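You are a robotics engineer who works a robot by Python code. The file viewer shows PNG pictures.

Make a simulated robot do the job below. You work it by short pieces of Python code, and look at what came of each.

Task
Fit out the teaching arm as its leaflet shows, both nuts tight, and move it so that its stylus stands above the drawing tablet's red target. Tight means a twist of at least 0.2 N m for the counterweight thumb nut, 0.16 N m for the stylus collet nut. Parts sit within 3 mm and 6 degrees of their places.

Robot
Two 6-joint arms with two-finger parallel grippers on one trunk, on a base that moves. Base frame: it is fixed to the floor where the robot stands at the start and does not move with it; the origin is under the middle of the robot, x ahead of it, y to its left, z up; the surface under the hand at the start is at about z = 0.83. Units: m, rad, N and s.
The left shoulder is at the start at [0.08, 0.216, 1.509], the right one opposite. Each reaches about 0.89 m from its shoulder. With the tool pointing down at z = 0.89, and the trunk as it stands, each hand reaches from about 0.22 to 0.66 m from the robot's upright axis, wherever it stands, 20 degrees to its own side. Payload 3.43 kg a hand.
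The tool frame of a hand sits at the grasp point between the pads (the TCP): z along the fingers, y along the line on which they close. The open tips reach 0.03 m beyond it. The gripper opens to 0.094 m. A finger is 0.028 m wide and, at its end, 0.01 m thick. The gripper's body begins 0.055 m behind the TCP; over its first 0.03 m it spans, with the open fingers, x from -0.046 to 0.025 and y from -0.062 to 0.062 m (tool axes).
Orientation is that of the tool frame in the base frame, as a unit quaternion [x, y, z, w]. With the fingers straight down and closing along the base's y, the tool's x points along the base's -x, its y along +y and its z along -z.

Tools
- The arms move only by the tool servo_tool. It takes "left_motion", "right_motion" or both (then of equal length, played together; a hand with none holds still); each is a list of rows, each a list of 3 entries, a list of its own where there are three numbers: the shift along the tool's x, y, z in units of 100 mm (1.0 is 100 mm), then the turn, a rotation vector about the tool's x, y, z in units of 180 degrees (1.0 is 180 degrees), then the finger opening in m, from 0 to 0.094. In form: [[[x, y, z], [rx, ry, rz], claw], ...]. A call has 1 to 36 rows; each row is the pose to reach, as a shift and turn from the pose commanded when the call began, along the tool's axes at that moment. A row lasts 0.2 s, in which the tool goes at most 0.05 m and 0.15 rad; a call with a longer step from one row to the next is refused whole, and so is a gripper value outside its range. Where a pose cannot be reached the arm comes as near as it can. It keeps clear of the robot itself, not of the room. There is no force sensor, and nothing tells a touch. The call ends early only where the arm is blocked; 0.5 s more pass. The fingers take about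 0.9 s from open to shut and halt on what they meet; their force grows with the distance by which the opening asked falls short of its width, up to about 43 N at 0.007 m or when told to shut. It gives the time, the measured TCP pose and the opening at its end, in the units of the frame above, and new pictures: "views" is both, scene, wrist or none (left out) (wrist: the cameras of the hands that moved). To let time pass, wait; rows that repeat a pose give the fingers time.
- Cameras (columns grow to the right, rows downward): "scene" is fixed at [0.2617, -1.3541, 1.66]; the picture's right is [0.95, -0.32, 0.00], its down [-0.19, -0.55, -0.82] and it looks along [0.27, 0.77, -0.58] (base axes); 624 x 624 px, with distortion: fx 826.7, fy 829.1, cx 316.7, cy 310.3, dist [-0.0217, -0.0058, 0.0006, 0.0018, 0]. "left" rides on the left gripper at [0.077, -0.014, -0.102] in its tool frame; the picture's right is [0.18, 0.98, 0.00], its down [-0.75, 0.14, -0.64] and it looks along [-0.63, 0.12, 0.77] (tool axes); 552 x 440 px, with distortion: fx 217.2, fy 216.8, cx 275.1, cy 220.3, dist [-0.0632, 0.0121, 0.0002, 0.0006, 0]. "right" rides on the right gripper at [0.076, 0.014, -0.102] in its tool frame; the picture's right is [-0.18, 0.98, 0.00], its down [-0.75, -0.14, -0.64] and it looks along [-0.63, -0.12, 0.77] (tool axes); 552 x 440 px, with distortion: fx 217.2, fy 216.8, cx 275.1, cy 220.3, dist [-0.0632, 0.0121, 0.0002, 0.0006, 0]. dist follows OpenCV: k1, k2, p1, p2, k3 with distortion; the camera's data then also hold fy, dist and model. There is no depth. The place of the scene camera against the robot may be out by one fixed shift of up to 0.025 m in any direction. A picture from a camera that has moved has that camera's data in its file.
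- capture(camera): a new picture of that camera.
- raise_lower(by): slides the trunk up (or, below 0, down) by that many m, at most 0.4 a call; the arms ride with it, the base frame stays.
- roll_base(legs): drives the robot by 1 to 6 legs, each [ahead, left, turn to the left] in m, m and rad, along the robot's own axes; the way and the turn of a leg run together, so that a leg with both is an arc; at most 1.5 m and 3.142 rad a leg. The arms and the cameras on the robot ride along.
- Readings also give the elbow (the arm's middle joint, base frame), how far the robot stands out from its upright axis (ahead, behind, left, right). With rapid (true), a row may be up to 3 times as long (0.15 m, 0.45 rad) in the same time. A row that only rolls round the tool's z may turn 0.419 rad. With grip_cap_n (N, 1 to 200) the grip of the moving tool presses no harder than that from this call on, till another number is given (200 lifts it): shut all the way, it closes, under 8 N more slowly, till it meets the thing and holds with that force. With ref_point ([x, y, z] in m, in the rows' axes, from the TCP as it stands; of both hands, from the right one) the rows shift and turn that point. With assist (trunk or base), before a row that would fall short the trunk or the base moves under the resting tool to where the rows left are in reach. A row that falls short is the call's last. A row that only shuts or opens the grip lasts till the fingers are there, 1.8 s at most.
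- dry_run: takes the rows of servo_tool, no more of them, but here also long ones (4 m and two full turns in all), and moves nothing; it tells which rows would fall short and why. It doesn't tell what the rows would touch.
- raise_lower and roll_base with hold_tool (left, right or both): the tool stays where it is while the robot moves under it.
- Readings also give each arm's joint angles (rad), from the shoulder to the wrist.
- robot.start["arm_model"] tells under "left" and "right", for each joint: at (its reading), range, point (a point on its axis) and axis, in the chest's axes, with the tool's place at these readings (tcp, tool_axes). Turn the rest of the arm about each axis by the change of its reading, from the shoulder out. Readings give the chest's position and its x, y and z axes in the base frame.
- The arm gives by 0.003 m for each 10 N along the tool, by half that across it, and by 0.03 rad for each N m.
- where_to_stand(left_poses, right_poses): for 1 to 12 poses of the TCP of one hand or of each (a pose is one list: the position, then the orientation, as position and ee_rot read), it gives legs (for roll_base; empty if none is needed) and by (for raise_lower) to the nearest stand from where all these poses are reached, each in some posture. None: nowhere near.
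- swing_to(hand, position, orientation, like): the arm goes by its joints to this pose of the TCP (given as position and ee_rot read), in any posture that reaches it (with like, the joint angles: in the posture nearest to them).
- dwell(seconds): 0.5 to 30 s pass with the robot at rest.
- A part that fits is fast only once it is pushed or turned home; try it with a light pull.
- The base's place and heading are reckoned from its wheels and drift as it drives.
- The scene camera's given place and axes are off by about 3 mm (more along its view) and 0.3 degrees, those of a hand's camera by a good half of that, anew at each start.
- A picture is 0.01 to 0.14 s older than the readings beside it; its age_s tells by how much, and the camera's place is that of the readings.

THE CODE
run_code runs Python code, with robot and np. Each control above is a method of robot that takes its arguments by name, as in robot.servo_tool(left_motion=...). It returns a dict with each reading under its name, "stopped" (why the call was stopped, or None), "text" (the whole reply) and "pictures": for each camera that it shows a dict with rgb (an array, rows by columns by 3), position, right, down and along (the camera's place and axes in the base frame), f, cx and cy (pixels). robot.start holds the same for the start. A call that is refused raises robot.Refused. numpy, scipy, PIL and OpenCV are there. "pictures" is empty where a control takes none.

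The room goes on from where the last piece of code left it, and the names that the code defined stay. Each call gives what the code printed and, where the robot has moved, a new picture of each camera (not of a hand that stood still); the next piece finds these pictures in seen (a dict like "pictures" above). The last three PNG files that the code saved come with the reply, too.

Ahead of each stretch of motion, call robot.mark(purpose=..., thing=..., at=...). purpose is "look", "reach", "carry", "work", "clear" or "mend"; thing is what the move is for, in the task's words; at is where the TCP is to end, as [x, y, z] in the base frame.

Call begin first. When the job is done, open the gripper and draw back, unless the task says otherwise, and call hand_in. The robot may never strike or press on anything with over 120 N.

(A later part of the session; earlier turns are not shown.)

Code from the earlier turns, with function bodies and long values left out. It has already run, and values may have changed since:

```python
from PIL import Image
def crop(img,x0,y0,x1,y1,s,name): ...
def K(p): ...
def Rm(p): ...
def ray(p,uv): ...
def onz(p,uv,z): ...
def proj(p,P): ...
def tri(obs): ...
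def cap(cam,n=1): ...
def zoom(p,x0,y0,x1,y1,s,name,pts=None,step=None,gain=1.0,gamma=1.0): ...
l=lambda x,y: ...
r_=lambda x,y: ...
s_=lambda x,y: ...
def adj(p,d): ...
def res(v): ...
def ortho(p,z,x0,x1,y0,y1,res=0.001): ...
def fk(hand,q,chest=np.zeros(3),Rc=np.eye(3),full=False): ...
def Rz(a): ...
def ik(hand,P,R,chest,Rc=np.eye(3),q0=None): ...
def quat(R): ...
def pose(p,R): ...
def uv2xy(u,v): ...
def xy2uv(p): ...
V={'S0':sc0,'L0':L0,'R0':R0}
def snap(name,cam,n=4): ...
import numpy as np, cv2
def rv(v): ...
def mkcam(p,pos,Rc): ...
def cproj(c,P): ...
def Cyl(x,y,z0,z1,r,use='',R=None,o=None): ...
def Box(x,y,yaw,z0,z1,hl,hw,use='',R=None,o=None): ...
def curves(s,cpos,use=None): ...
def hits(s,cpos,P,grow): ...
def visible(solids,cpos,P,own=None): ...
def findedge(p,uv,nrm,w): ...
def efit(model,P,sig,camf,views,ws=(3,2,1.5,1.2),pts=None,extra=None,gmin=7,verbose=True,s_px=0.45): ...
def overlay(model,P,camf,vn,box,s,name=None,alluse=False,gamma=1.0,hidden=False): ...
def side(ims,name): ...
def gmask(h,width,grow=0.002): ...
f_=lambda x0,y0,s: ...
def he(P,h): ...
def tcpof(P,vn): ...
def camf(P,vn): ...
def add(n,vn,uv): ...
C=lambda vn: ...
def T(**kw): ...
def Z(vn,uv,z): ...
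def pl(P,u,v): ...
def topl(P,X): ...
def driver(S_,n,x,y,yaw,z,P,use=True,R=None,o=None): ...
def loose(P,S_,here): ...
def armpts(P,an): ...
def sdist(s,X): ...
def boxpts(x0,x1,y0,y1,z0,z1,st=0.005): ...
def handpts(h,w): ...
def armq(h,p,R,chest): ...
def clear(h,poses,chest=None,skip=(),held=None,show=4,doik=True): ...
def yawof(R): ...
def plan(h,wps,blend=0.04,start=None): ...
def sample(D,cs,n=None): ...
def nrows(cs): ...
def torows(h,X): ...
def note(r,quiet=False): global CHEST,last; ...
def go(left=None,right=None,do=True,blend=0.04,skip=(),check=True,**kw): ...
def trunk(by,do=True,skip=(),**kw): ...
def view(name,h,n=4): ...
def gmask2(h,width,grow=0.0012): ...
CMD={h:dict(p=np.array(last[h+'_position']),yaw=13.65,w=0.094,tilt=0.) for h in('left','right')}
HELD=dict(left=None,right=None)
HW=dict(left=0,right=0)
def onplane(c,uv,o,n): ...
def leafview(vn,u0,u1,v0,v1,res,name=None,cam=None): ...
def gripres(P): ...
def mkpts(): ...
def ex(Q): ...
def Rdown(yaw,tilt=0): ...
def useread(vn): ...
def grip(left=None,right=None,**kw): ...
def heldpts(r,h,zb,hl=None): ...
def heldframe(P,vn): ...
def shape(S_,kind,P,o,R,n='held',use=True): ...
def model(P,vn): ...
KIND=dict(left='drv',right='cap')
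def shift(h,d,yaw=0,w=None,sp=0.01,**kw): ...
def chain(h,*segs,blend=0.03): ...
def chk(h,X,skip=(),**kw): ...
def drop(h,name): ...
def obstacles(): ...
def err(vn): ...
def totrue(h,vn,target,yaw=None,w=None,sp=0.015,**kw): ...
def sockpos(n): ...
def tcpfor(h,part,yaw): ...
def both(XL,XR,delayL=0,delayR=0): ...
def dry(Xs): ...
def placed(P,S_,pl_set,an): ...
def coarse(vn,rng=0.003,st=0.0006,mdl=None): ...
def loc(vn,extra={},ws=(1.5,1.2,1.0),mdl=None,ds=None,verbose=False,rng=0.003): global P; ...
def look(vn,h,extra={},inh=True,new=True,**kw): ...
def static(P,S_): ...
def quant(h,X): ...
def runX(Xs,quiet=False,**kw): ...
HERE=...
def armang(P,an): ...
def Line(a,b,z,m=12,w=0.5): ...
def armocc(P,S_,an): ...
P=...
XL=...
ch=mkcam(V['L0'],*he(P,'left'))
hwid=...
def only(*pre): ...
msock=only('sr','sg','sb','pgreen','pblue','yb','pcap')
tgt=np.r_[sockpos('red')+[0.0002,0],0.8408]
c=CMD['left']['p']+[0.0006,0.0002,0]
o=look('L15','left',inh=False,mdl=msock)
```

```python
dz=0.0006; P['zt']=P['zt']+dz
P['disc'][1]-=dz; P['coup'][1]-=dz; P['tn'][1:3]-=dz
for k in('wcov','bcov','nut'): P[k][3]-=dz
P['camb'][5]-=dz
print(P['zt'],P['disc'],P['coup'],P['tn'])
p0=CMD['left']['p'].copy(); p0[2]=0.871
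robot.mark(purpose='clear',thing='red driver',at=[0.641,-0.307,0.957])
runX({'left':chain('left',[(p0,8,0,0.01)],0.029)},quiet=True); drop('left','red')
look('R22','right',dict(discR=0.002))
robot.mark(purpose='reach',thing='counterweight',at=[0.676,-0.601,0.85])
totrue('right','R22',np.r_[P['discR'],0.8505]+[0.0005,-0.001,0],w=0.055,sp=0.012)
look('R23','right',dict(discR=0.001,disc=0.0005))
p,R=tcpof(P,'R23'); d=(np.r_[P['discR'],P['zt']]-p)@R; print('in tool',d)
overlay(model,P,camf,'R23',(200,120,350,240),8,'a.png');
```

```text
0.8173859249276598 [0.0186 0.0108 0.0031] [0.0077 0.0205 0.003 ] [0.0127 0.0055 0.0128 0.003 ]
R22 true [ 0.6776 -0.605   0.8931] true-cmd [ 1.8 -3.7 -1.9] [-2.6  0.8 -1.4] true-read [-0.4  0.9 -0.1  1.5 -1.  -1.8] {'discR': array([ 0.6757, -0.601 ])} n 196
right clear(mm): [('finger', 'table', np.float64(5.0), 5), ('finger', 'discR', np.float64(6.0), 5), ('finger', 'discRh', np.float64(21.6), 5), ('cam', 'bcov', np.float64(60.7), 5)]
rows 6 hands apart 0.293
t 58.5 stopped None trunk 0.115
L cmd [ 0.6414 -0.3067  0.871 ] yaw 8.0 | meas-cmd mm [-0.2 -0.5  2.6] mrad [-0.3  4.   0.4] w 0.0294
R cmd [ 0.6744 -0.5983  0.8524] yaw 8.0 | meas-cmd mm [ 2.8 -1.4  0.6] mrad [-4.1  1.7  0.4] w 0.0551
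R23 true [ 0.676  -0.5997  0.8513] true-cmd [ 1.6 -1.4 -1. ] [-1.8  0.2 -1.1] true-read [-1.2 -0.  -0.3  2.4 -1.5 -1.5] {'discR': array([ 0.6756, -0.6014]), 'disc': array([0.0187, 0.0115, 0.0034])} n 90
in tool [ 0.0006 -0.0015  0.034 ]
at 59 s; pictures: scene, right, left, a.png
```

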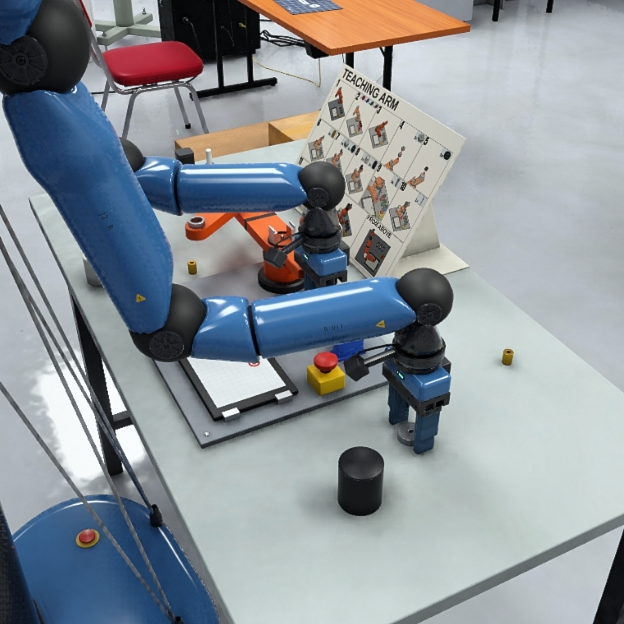

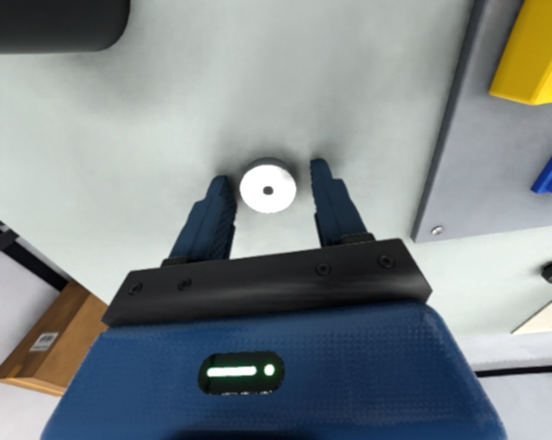

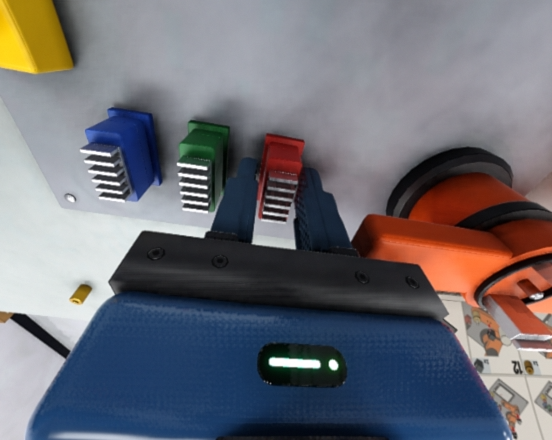

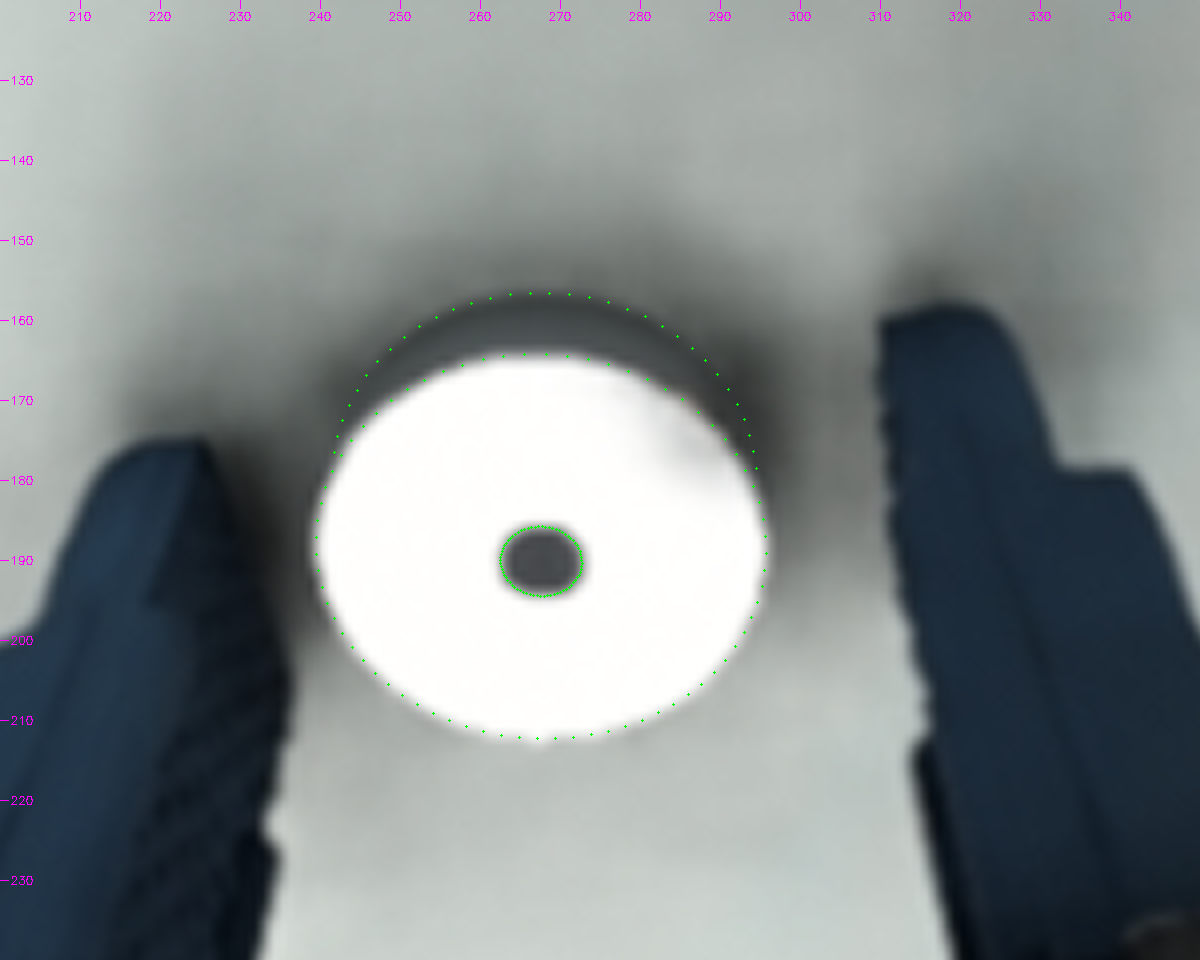

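```python
P['disc']=np.array([0.0186,0.011,0.0034])
def settle_grip(h,d,w=0,**kw):
    c=CMD[h]; x=np.r_[c['p']+d,c['yaw'],c['w'],c['tilt']]; x2=x.copy(); x2[4]=w
    return runX({h:np.array([x,x2])},**kw)
settle_grip('right',[-0.0003,-0.0012,-0.0018])
look('R24','right',dict(discR=0.002))
p,R=tcpof(P,'R24'); d=(np.r_[P['discR'],P['zt']]-p)@R; print('in tool',d)
HERE-={'discR'}; KIND['right']='disc'; P['in_right']=np.r_[d,0,0,0]; HELD['right']=heldpts(0.0186,0.011,d[2]); HW['right']=0.037
overlay(model,P,camf,'R24',(200,120,350,240),8,'a.png');
```

```text
t 59.6 stopped None trunk 0.115
L cmd [ 0.6414 -0.3067  0.871 ] yaw 8.0 | meas-cmd mm [ 1.1 -0.9  3. ] mrad [-0.1  2.   0.4] w 0.0294
R cmd [ 0.6741 -0.5995  0.8506] yaw 8.0 | meas-cmd mm [ 1.4 -1.  -0.3] mrad [-4.1  1.7  0.4] w 0.0360
R24 true [ 0.675  -0.6009  0.849 ] true-cmd [ 0.9 -1.3 -1.5] [-3.3  1.9  0.4] true-read [-0.5 -0.4  0.1  0.8  0.2 -0. ] {'discR': array([ 0.6751, -0.6008])} n 68
in tool [-0.0002  0.0002  0.0316]
at 60 s; pictures: scene, right, a.png
```

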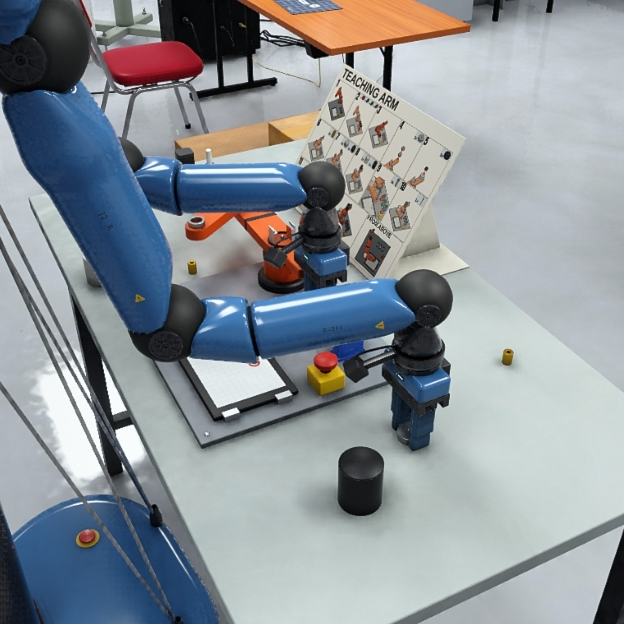

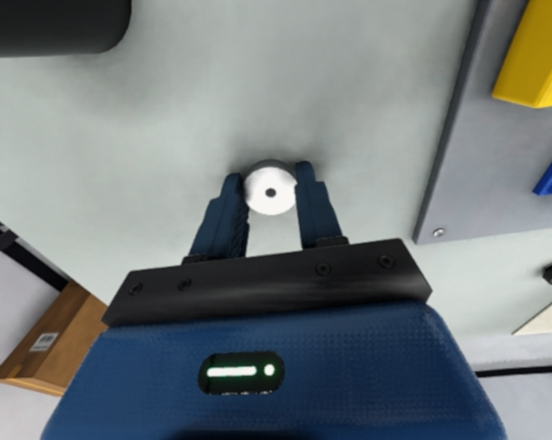

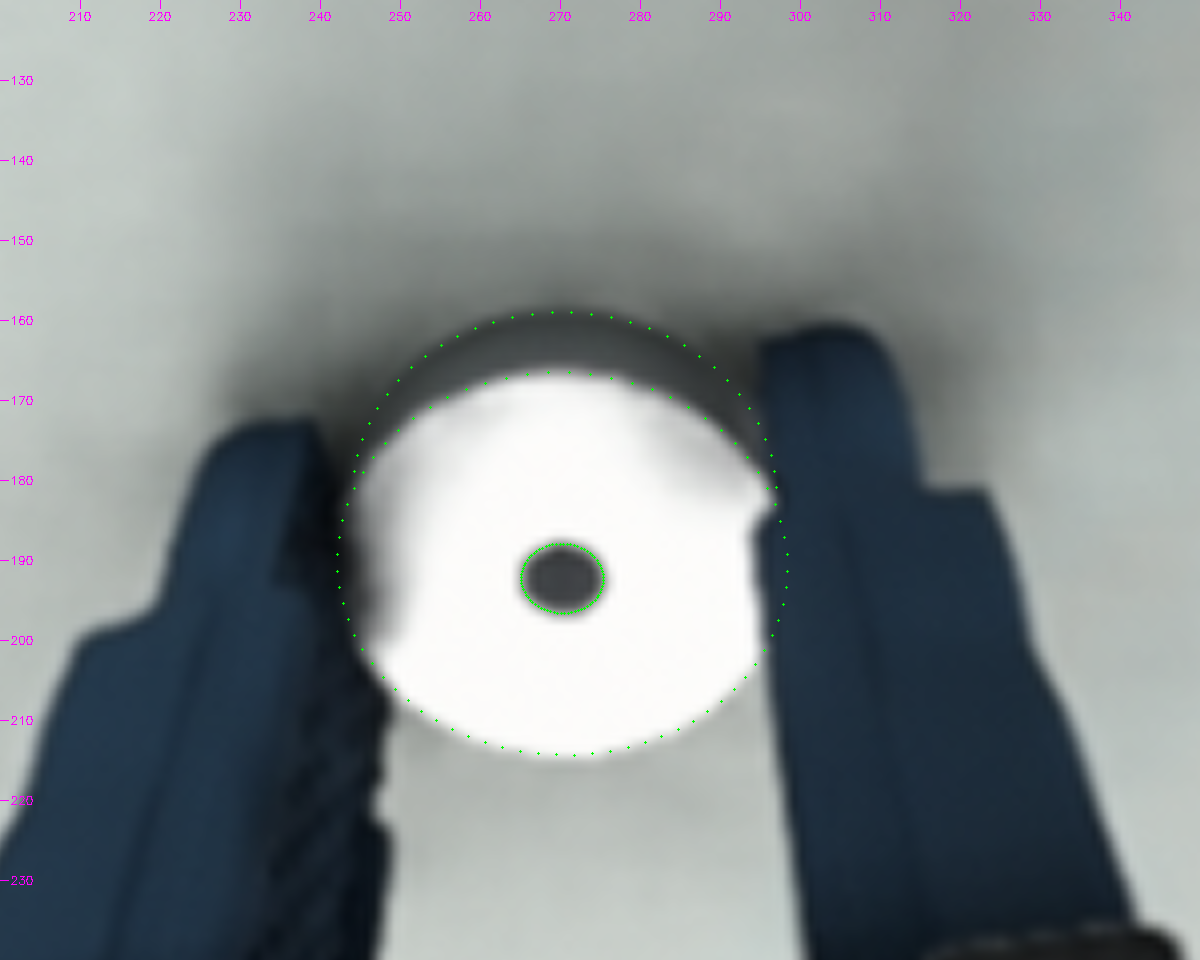

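```python
robot.mark(purpose='reach',thing='teaching arm (stylus holder)',at=[0.485,-0.105,0.963])
trunk(0.085)
s,e,t,d1,d2=armpts(P,P['an0']); print(s,e,t)
go(left=[([0.56,-0.29,0.985],-10,0.046,0.04),([*t,0.99],-44,0.046,0.035)],blend=0.05)
P['an1']=P['an0'].copy(); ARM='an1'
look('L16','left',dict(an1=0.01))
overlay(model,P,camf,'L16',(120,40,520,280),4,'a.png');
```

```text
left clear(mm): [('finger', 'pred', np.float64(4.6), 0), ('finger', 'predf5', np.float64(6.1), 0), ('finger', 'predf4', np.float64(6.1), 0), ('finger', 'predf3', np.float64(6.1), 0)]
right clear(mm): [('held', 'table', np.float64(1.5), 0), ('finger', 'table', np.float64(3.2), 0), ('cam', 'bcov', np.float64(58.5), 0), ('body', 'bcov', np.float64(70.8), 0)]
t 61.2 stopped None trunk 0.03
L cmd [ 0.6414 -0.3067  0.956 ] yaw 8.0 | meas-cmd mm [ 2.  -0.7  1.1] mrad [-0.3  4.   0.4] w 0.0294
R cmd [ 0.6741 -0.5995  0.9356] yaw 8.0 | meas-cmd mm [ 1.9 -1.4  0.5] mrad [-4.1  1.7  0.4] w 0.0360
[ 0.6218 -0.1682] [0.5968 0.01  ] [ 0.4858 -0.1049]
left clear(mm): [('finger', 'ring', np.float64(19.1), 7), ('finger', 'ringi', np.float64(20.7), 8), ('finger', 'stud', np.float64(22.2), 0), ('finger', 'a3', np.float64(24.7), 0)]
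rows 10 hands apart 0.298
t 63.7 stopped None trunk 0.03
L cmd [ 0.4858 -0.1049  0.99  ] yaw -44.0 | meas-cmd mm [ 0.2 -0.8  2.5] mrad [ 1.1 -2.6  1. ] w 0.0454
R cmd [ 0.6741 -0.5995  0.9356] yaw 8.0 | meas-cmd mm [ 1.4 -1.3  0.7] mrad [-4.1  1.7  0.4] w 0.0360
L16 true [ 0.4858 -0.1046  0.9913] true-cmd [0.  0.3 1.3] [ 1.8 -2.4  0.3] true-read [-0.2  1.1 -0.7  0.7  0.2 -0.7] {'an1': array([ 1.7112, -2.3381])} n 277
at 64 s; pictures: scene, right, left, a.png
```

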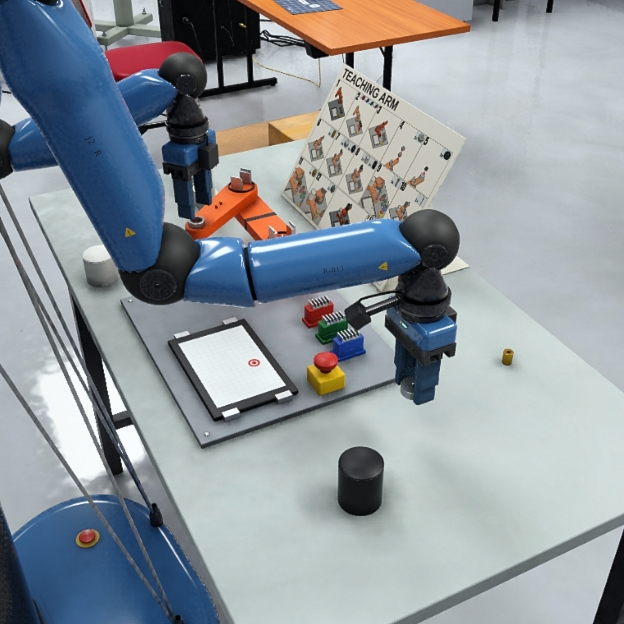

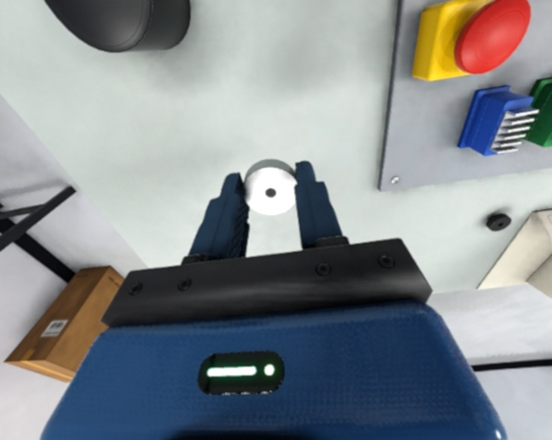

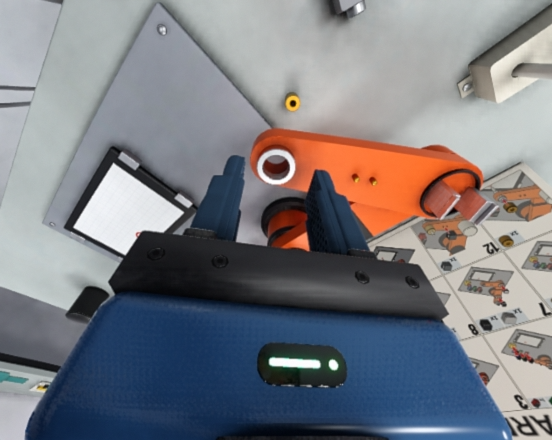

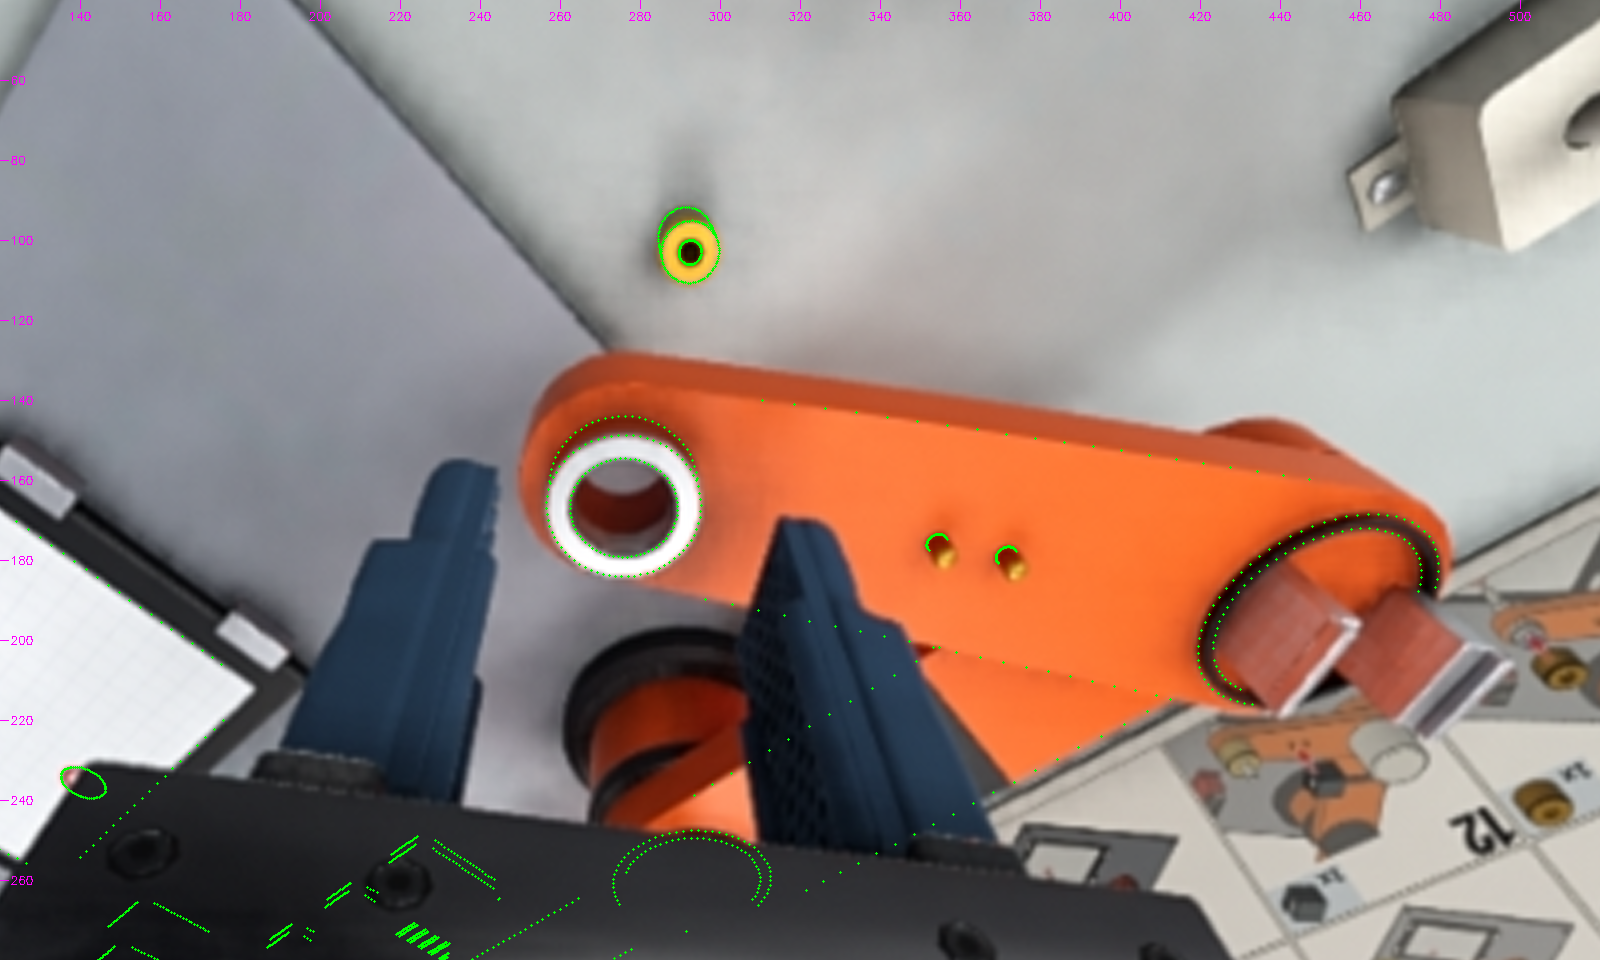

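```python
leafview('L16',0.0,0.26,0,0.30,0.00022,'a.png')
a1=leafview('L9',0.08,0.41,0,0.19,0.00022); Image.fromarray(a1).save('b.png')
a2=leafview('L13',0.0,0.3,0,0.22,0.00022); Image.fromarray(a2).save('c.png')
```

```text
at 64 s; pictures: a.png, b.png, c.png
```

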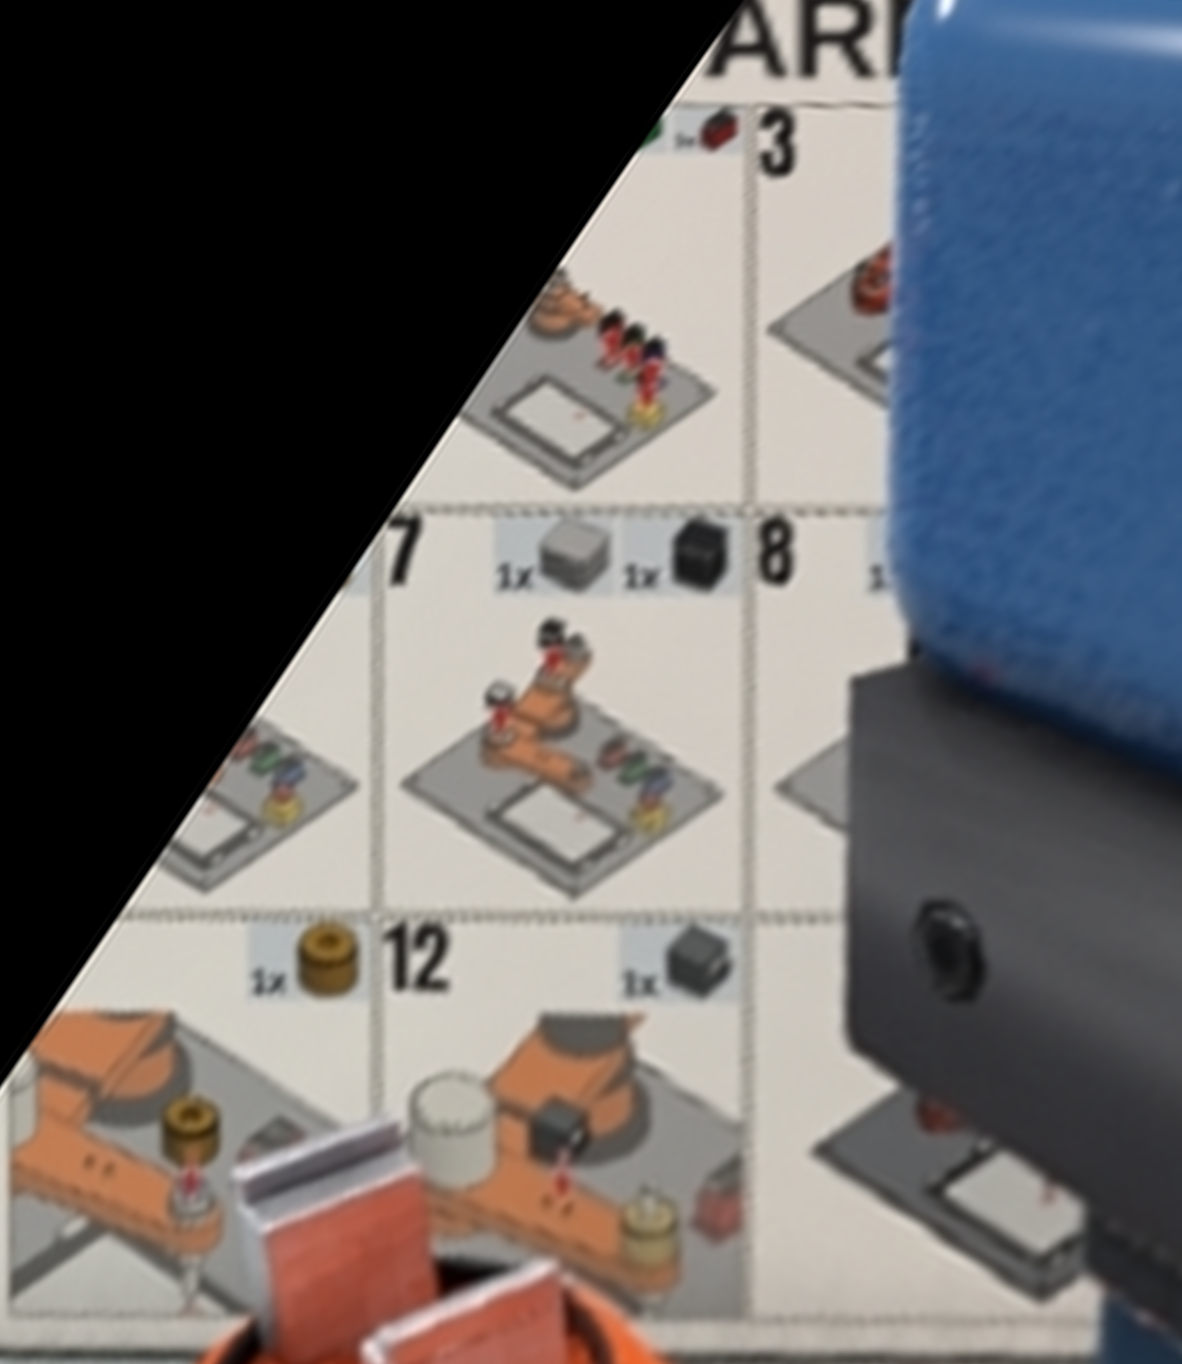

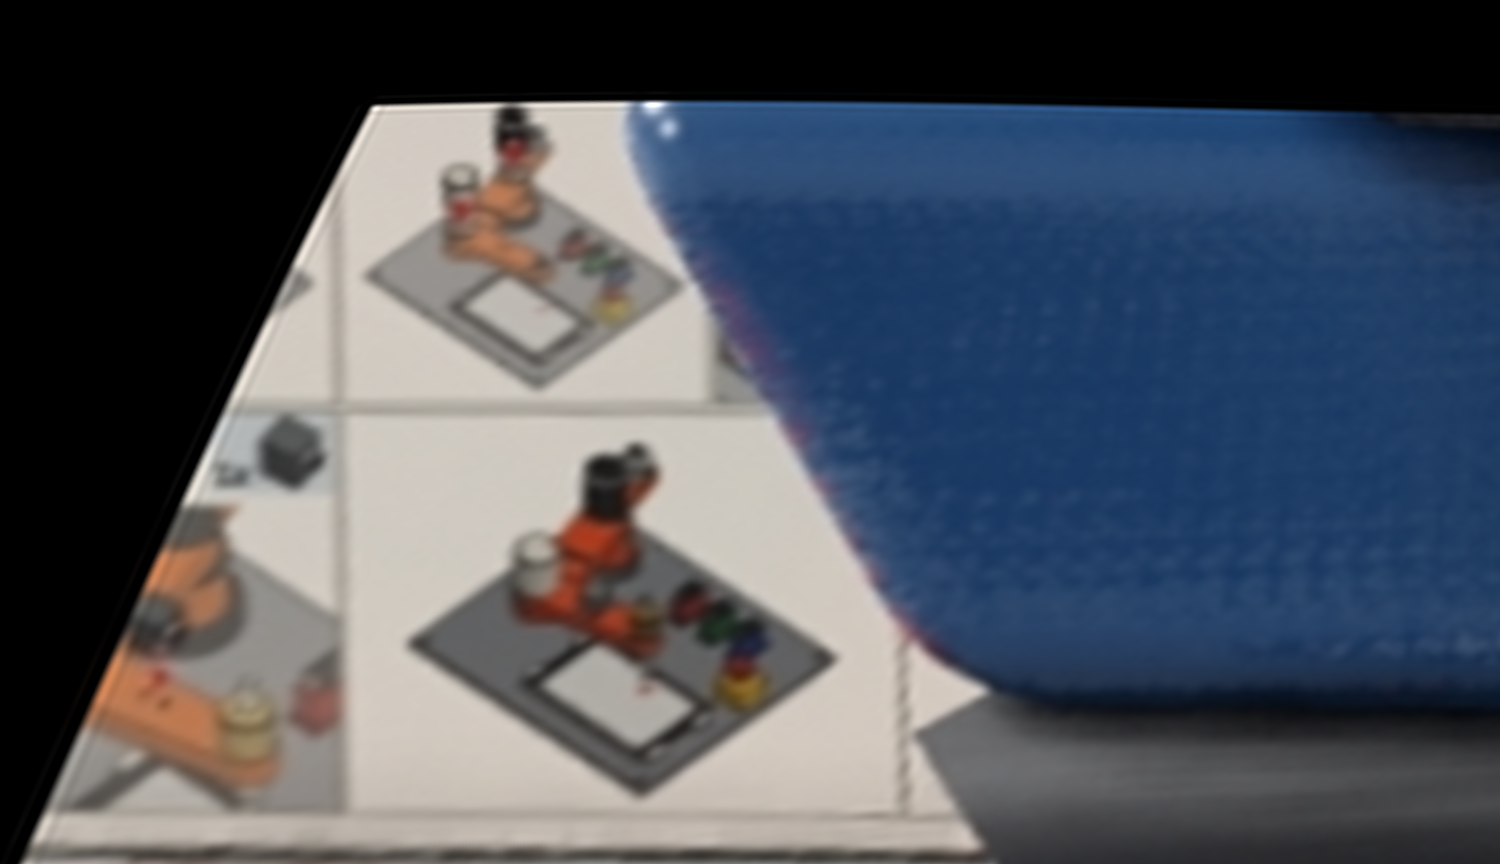

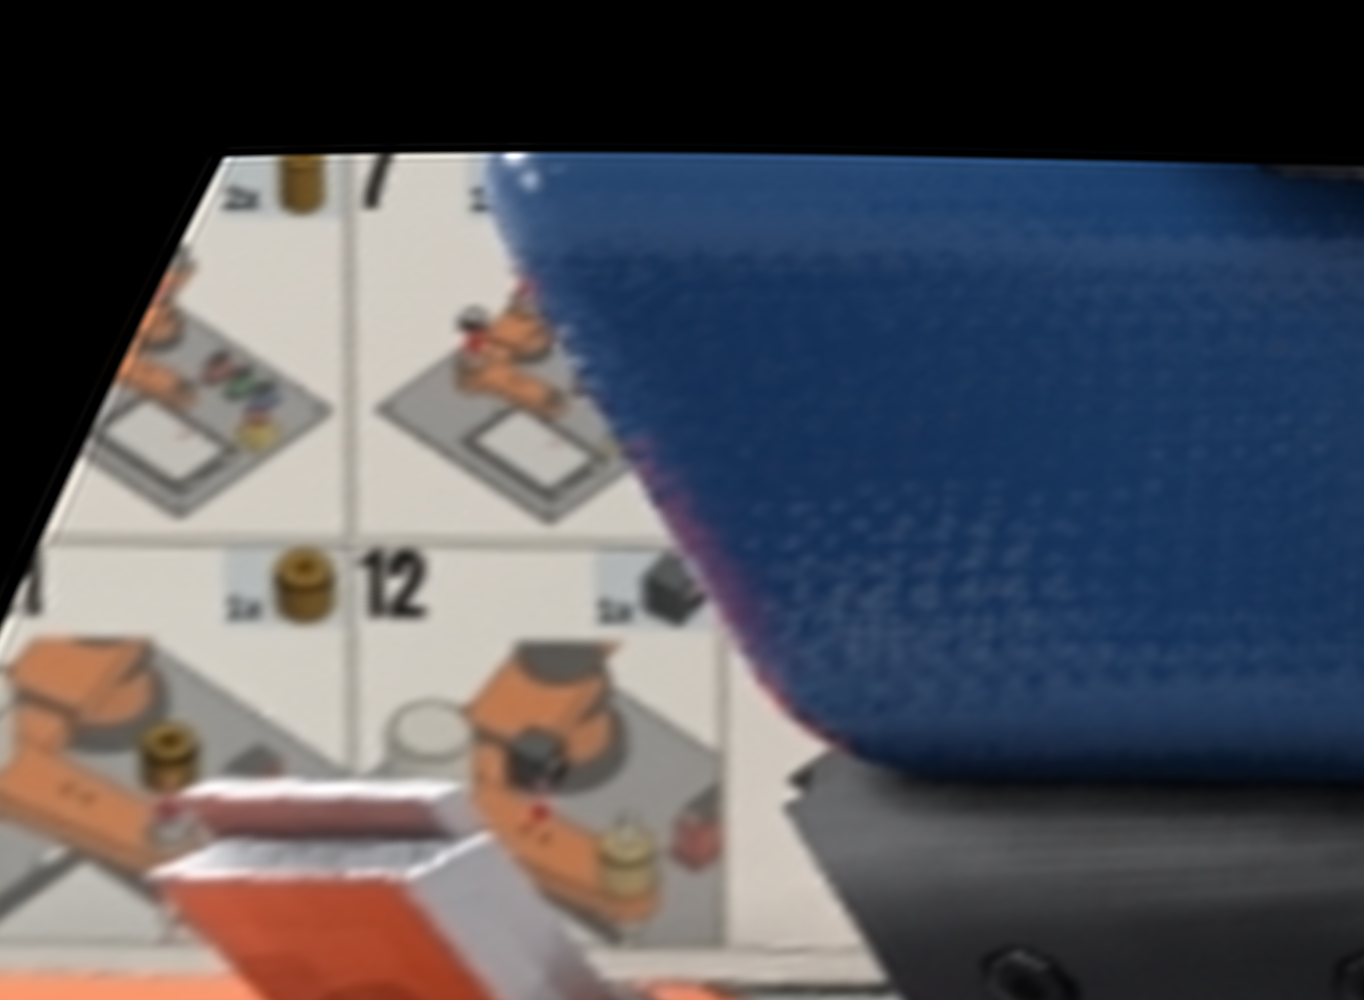

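```python
s,e,t,d1,d2=armpts(P,P['an1'])
totrue('left','L16',np.r_[t,0.9635],w=0.04,sp=0.01)
look('L17','left',dict(an1=0.005))
s,e,t,d1,d2=armpts(P,P['an1']); p,R=tcpof(P,'L17'); d=np.r_[t,0.963]-p; print(d)
if np.abs(d).max()<0.003:
    settle_grip('left',d*[1,1,0],grip_cap_n=20)
    look('L18','left',dict(an1=0.005)); overlay(model,P,camf,'L18',(200,100,520,260),5,'a.png')
```

```text
left clear(mm): [('finger', 'a2', np.float64(0.8), 4), ('finger', 'a7', np.float64(0.8), 4), ('finger', 'ring', np.float64(5.1), 4), ('finger', 'l21', np.float64(8.0), 4)]
rows 5 hands apart 0.529
t 65.3 stopped None trunk 0.03
L cmd [ 0.4857 -0.1054  0.9622] yaw -44.0 | meas-cmd mm [-0.7 -1.2  2.6] mrad [ 1.9 -0.7  1. ] w 0.0404
R cmd [ 0.6741 -0.5995  0.9356] yaw 8.0 | meas-cmd mm [ 1.4 -1.1  0.8] mrad [-4.1  1.7  0.4] w 0.0360
L17 true [ 0.4854 -0.106   0.9641] true-cmd [-0.3 -0.6  1.9] [ 3.4 -2.5  1.3] true-read [ 0.4  0.6 -0.2  1.6 -1.7  0.3] {'an1': array([ 1.7115, -2.3378])} n 264
[ 0.0003  0.0009 -0.0011]
t 66.6 stopped None trunk 0.03
L cmd [ 0.486  -0.1045  0.9622] yaw -44.0 | meas-cmd mm [ 0.6 -0.6  2.5] mrad [0.7 1.9 1. ] w 0.0293
R cmd [ 0.6741 -0.5995  0.9356] yaw 8.0 | meas-cmd mm [ 2.  -1.5  0. ] mrad [-4.1  1.7  0.4] w 0.0360
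L18 true [ 0.4866 -0.1052  0.9629] true-cmd [ 0.6 -0.7  0.8] [1.7 1.2 0.7] true-read [-0.  -0.1 -1.3  1.  -0.6 -0.2] {'an1': array([ 1.7084, -2.3407])} n 243
at 67 s; pictures: scene, left, a.png
```

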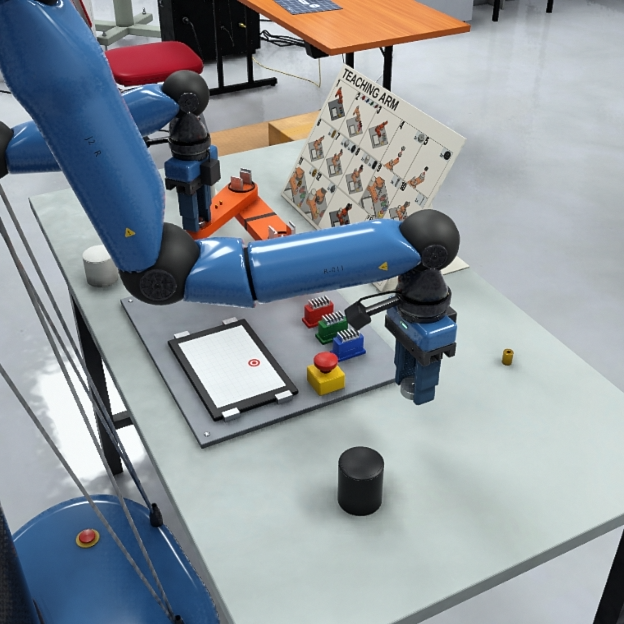

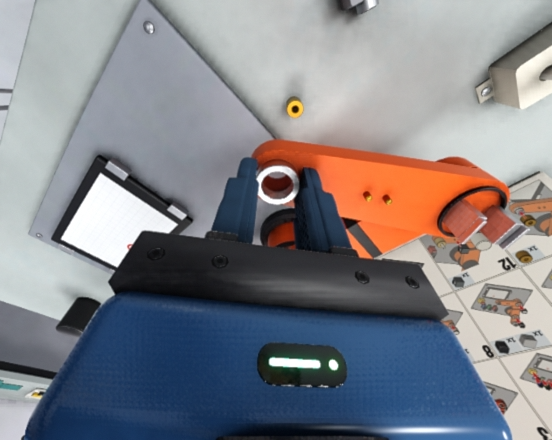

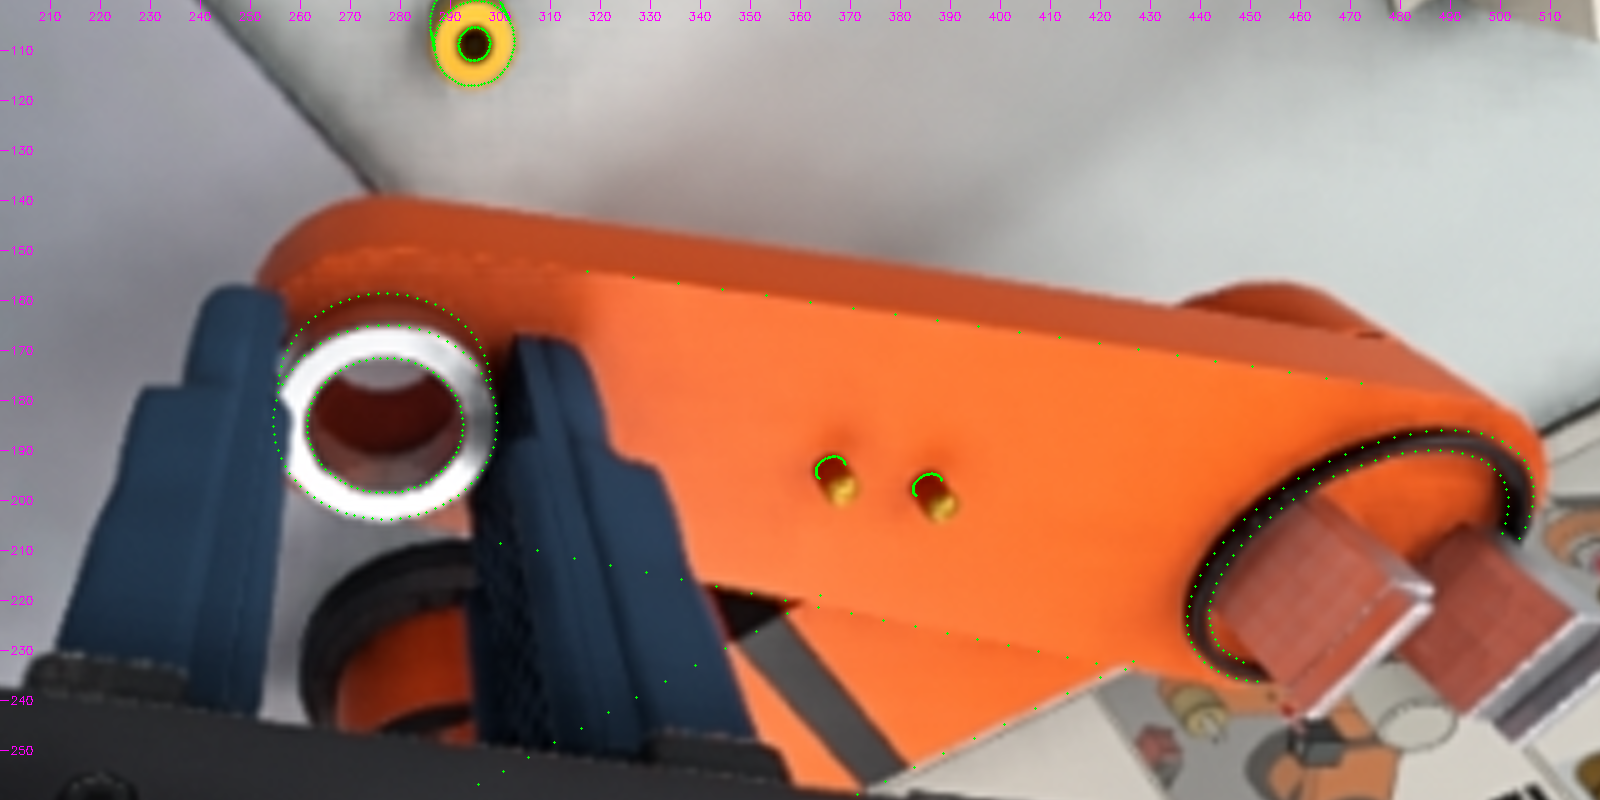

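```python
TG=np.array(pl(P,*P['tg'][:2])); print('target',TG)
def armik(P,t):
    s=P['arm'][:2]; l1,l2=P['arm'][2:4]; d=t-s; r=np.linalg.norm(d); a_=np.arctan2(d[1],d[0])-np.arccos((l1*l1+r*r-l2*l2)/(2*l1*r))
    e=s+l1*np.array([np.cos(a_),np.sin(a_)]); return np.array([a_%(2*np.pi),np.arctan2(*(t-e)[::-1])])
anF=armik(P,TG); anS=P['an1'].copy(); print(np.degrees(anS),np.degrees(anF))
off=CMD['left']['p'][:2]-armpts(P,anS)[2]; z_=CMD['left']['p'][2]+0.0003
def swing(f0,f1,sp):
    w=[]
    for f in np.linspace(f0,f1,9)[1:]:
        an=anS+(anF-anS)*f; w.append((np.r_[armpts(P,an)[2]+off,z_],-44+np.degrees(an[1]-anS[1]),0,sp))
    return w
robot.mark(purpose='work',thing='teaching arm',at=[float(TG[0]),float(TG[1]),0.963])
go(left=swing(0,0.12,0.012),check=False,blend=0.003)
P['an2']=anS+(anF-anS)*0.12; ARM='an2'
look('L19','left',dict(an2=0.01)); print(armpts(P,P['an2'])[2],np.degrees(P['an2']-(anS+(anF-anS)*0.12)))
```

```text
target [ 0.5054 -0.3905]
[  97.8816 -134.1142] [202.9682 -72.0435]
t 67.9 stopped None trunk 0.03
L cmd [ 0.4635 -0.1276  0.9625] yaw -36.6 | meas-cmd mm [2.2 1.4 1.4] mrad [-0.6 -1.9 -3. ] w 0.0293
R cmd [ 0.6741 -0.5995  0.9356] yaw 8.0 | meas-cmd mm [ 2.  -0.4 -0.5] mrad [-4.3  3.7  0.4] w 0.0360
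L19 true [ 0.4658 -0.1267  0.963 ] true-cmd [2.3 0.9 0.5] [ 0.6 -1.6 -3.4] true-read [ 0.1 -0.5 -0.4  1.2  0.3 -0.3] {'an2': array([ 1.9134, -2.2169])} n 298
[ 0.4651 -0.1263] [-0.8594 -0.3522]
at 68 s; pictures: scene, left
```

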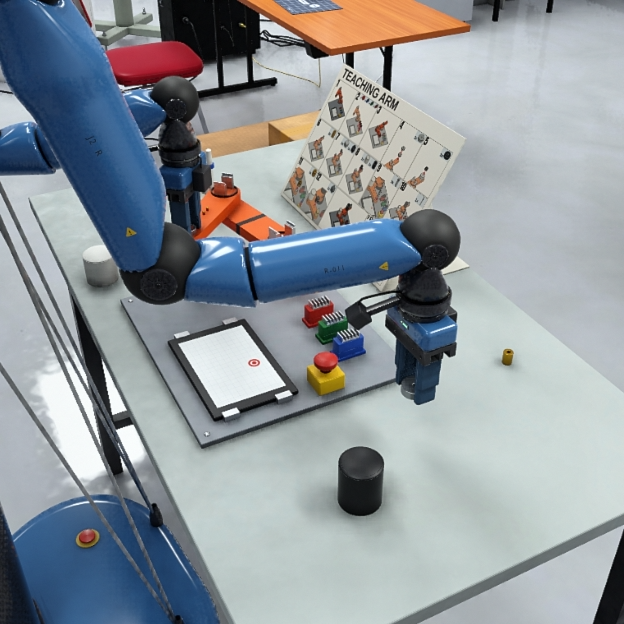

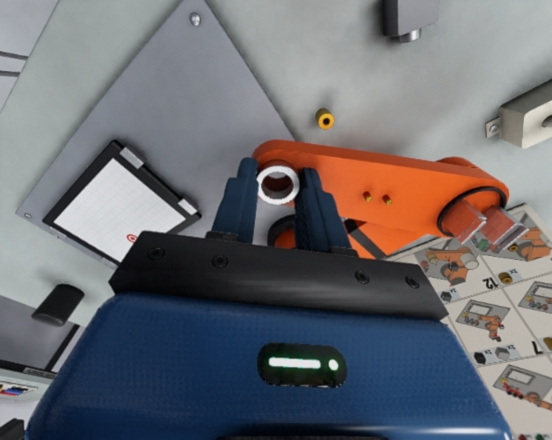

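```python
go(left=swing(0.12,1.0,0.02),check=False,blend=0.01)
P['an3']=anF.copy(); ARM='an3'
look('L20','left',dict(an3=0.02),ws=(3,2,1.2,1.0)); t=armpts(P,P['an3'])[2]; print(t,(t-TG)*1000)
overlay(model,P,camf,'L20',(100,20,552,280),3.5,'a.png');
```

```text
t 71.8 stopped None trunk 0.03
L cmd [ 0.5055 -0.3903  0.9625] yaw 18.1 | meas-cmd mm [1.2 1.7 1.9] mrad [3.6 2.6 4.1] w 0.0293
R cmd [ 0.6741 -0.5995  0.9356] yaw 8.0 | meas-cmd mm [ 1.3  0.7 -0.5] mrad [-4.3  3.7  0.4] w 0.0360
L20 true [ 0.5063 -0.3877  0.9639] true-cmd [0.8 2.5 1.4] [3.2 5.5 4.6] true-read [-0.4  0.9 -0.  -0.5  2.9  0.6] {'an3': array([ 3.5313, -1.2436])} n 380
[ 0.5067 -0.3879] [1.319  2.5425]
at 72 s; pictures: scene, left, a.png
```

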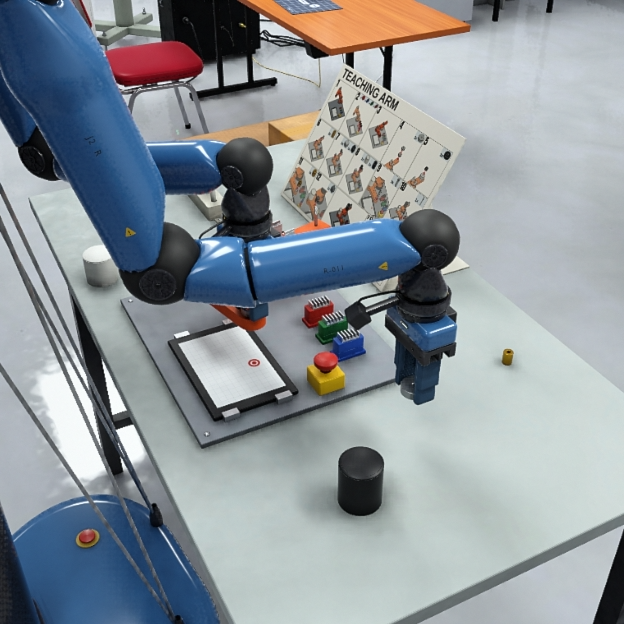

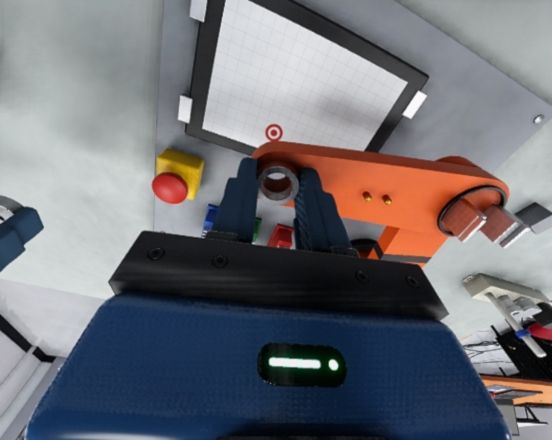

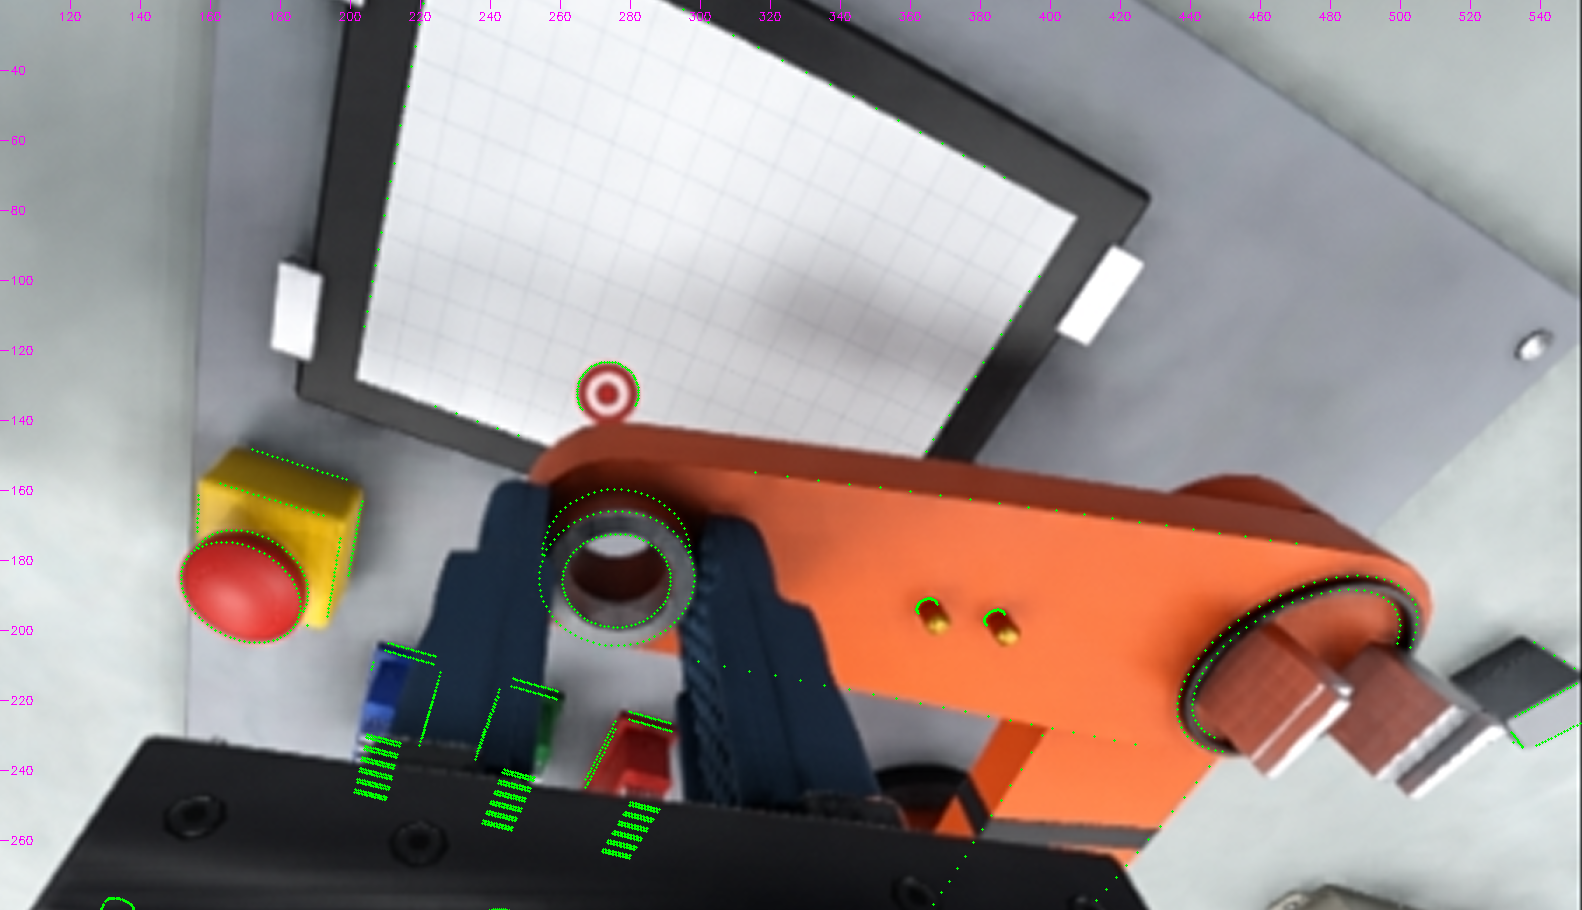

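```python
shift('left',[-0.0016,-0.0026,0],sp=0.003)
P['an4']=anF.copy(); ARM='an4'
look('L21','left',dict(an4=0.02),ws=(3,2,1.2,1.0)); t=armpts(P,P['an4'])[2]; print(t,(t-TG)*1000)
```

```text
t 72.4 stopped None trunk 0.03
L cmd [ 0.5039 -0.3929  0.9625] yaw 18.1 | meas-cmd mm [1.7 3.1 2.6] mrad [ 5.3  4.9 -8.1] w 0.0293
R cmd [ 0.6741 -0.5995  0.9356] yaw 8.0 | meas-cmd mm [ 1.7 -0.9 -0.2] mrad [-4.3  3.7  0.4] w 0.0360
L21 true [ 0.505  -0.3898  0.964 ] true-cmd [1.2 3.1 1.5] [ 3.6  6.5 -5.5] true-read [-0.6  0.  -0.6 -1.7  1.6  2.6] {'an4': array([ 3.5372, -1.2519])} n 384
[ 0.5059 -0.3893] [0.4666 1.1449]
at 72 s; pictures: scene
```

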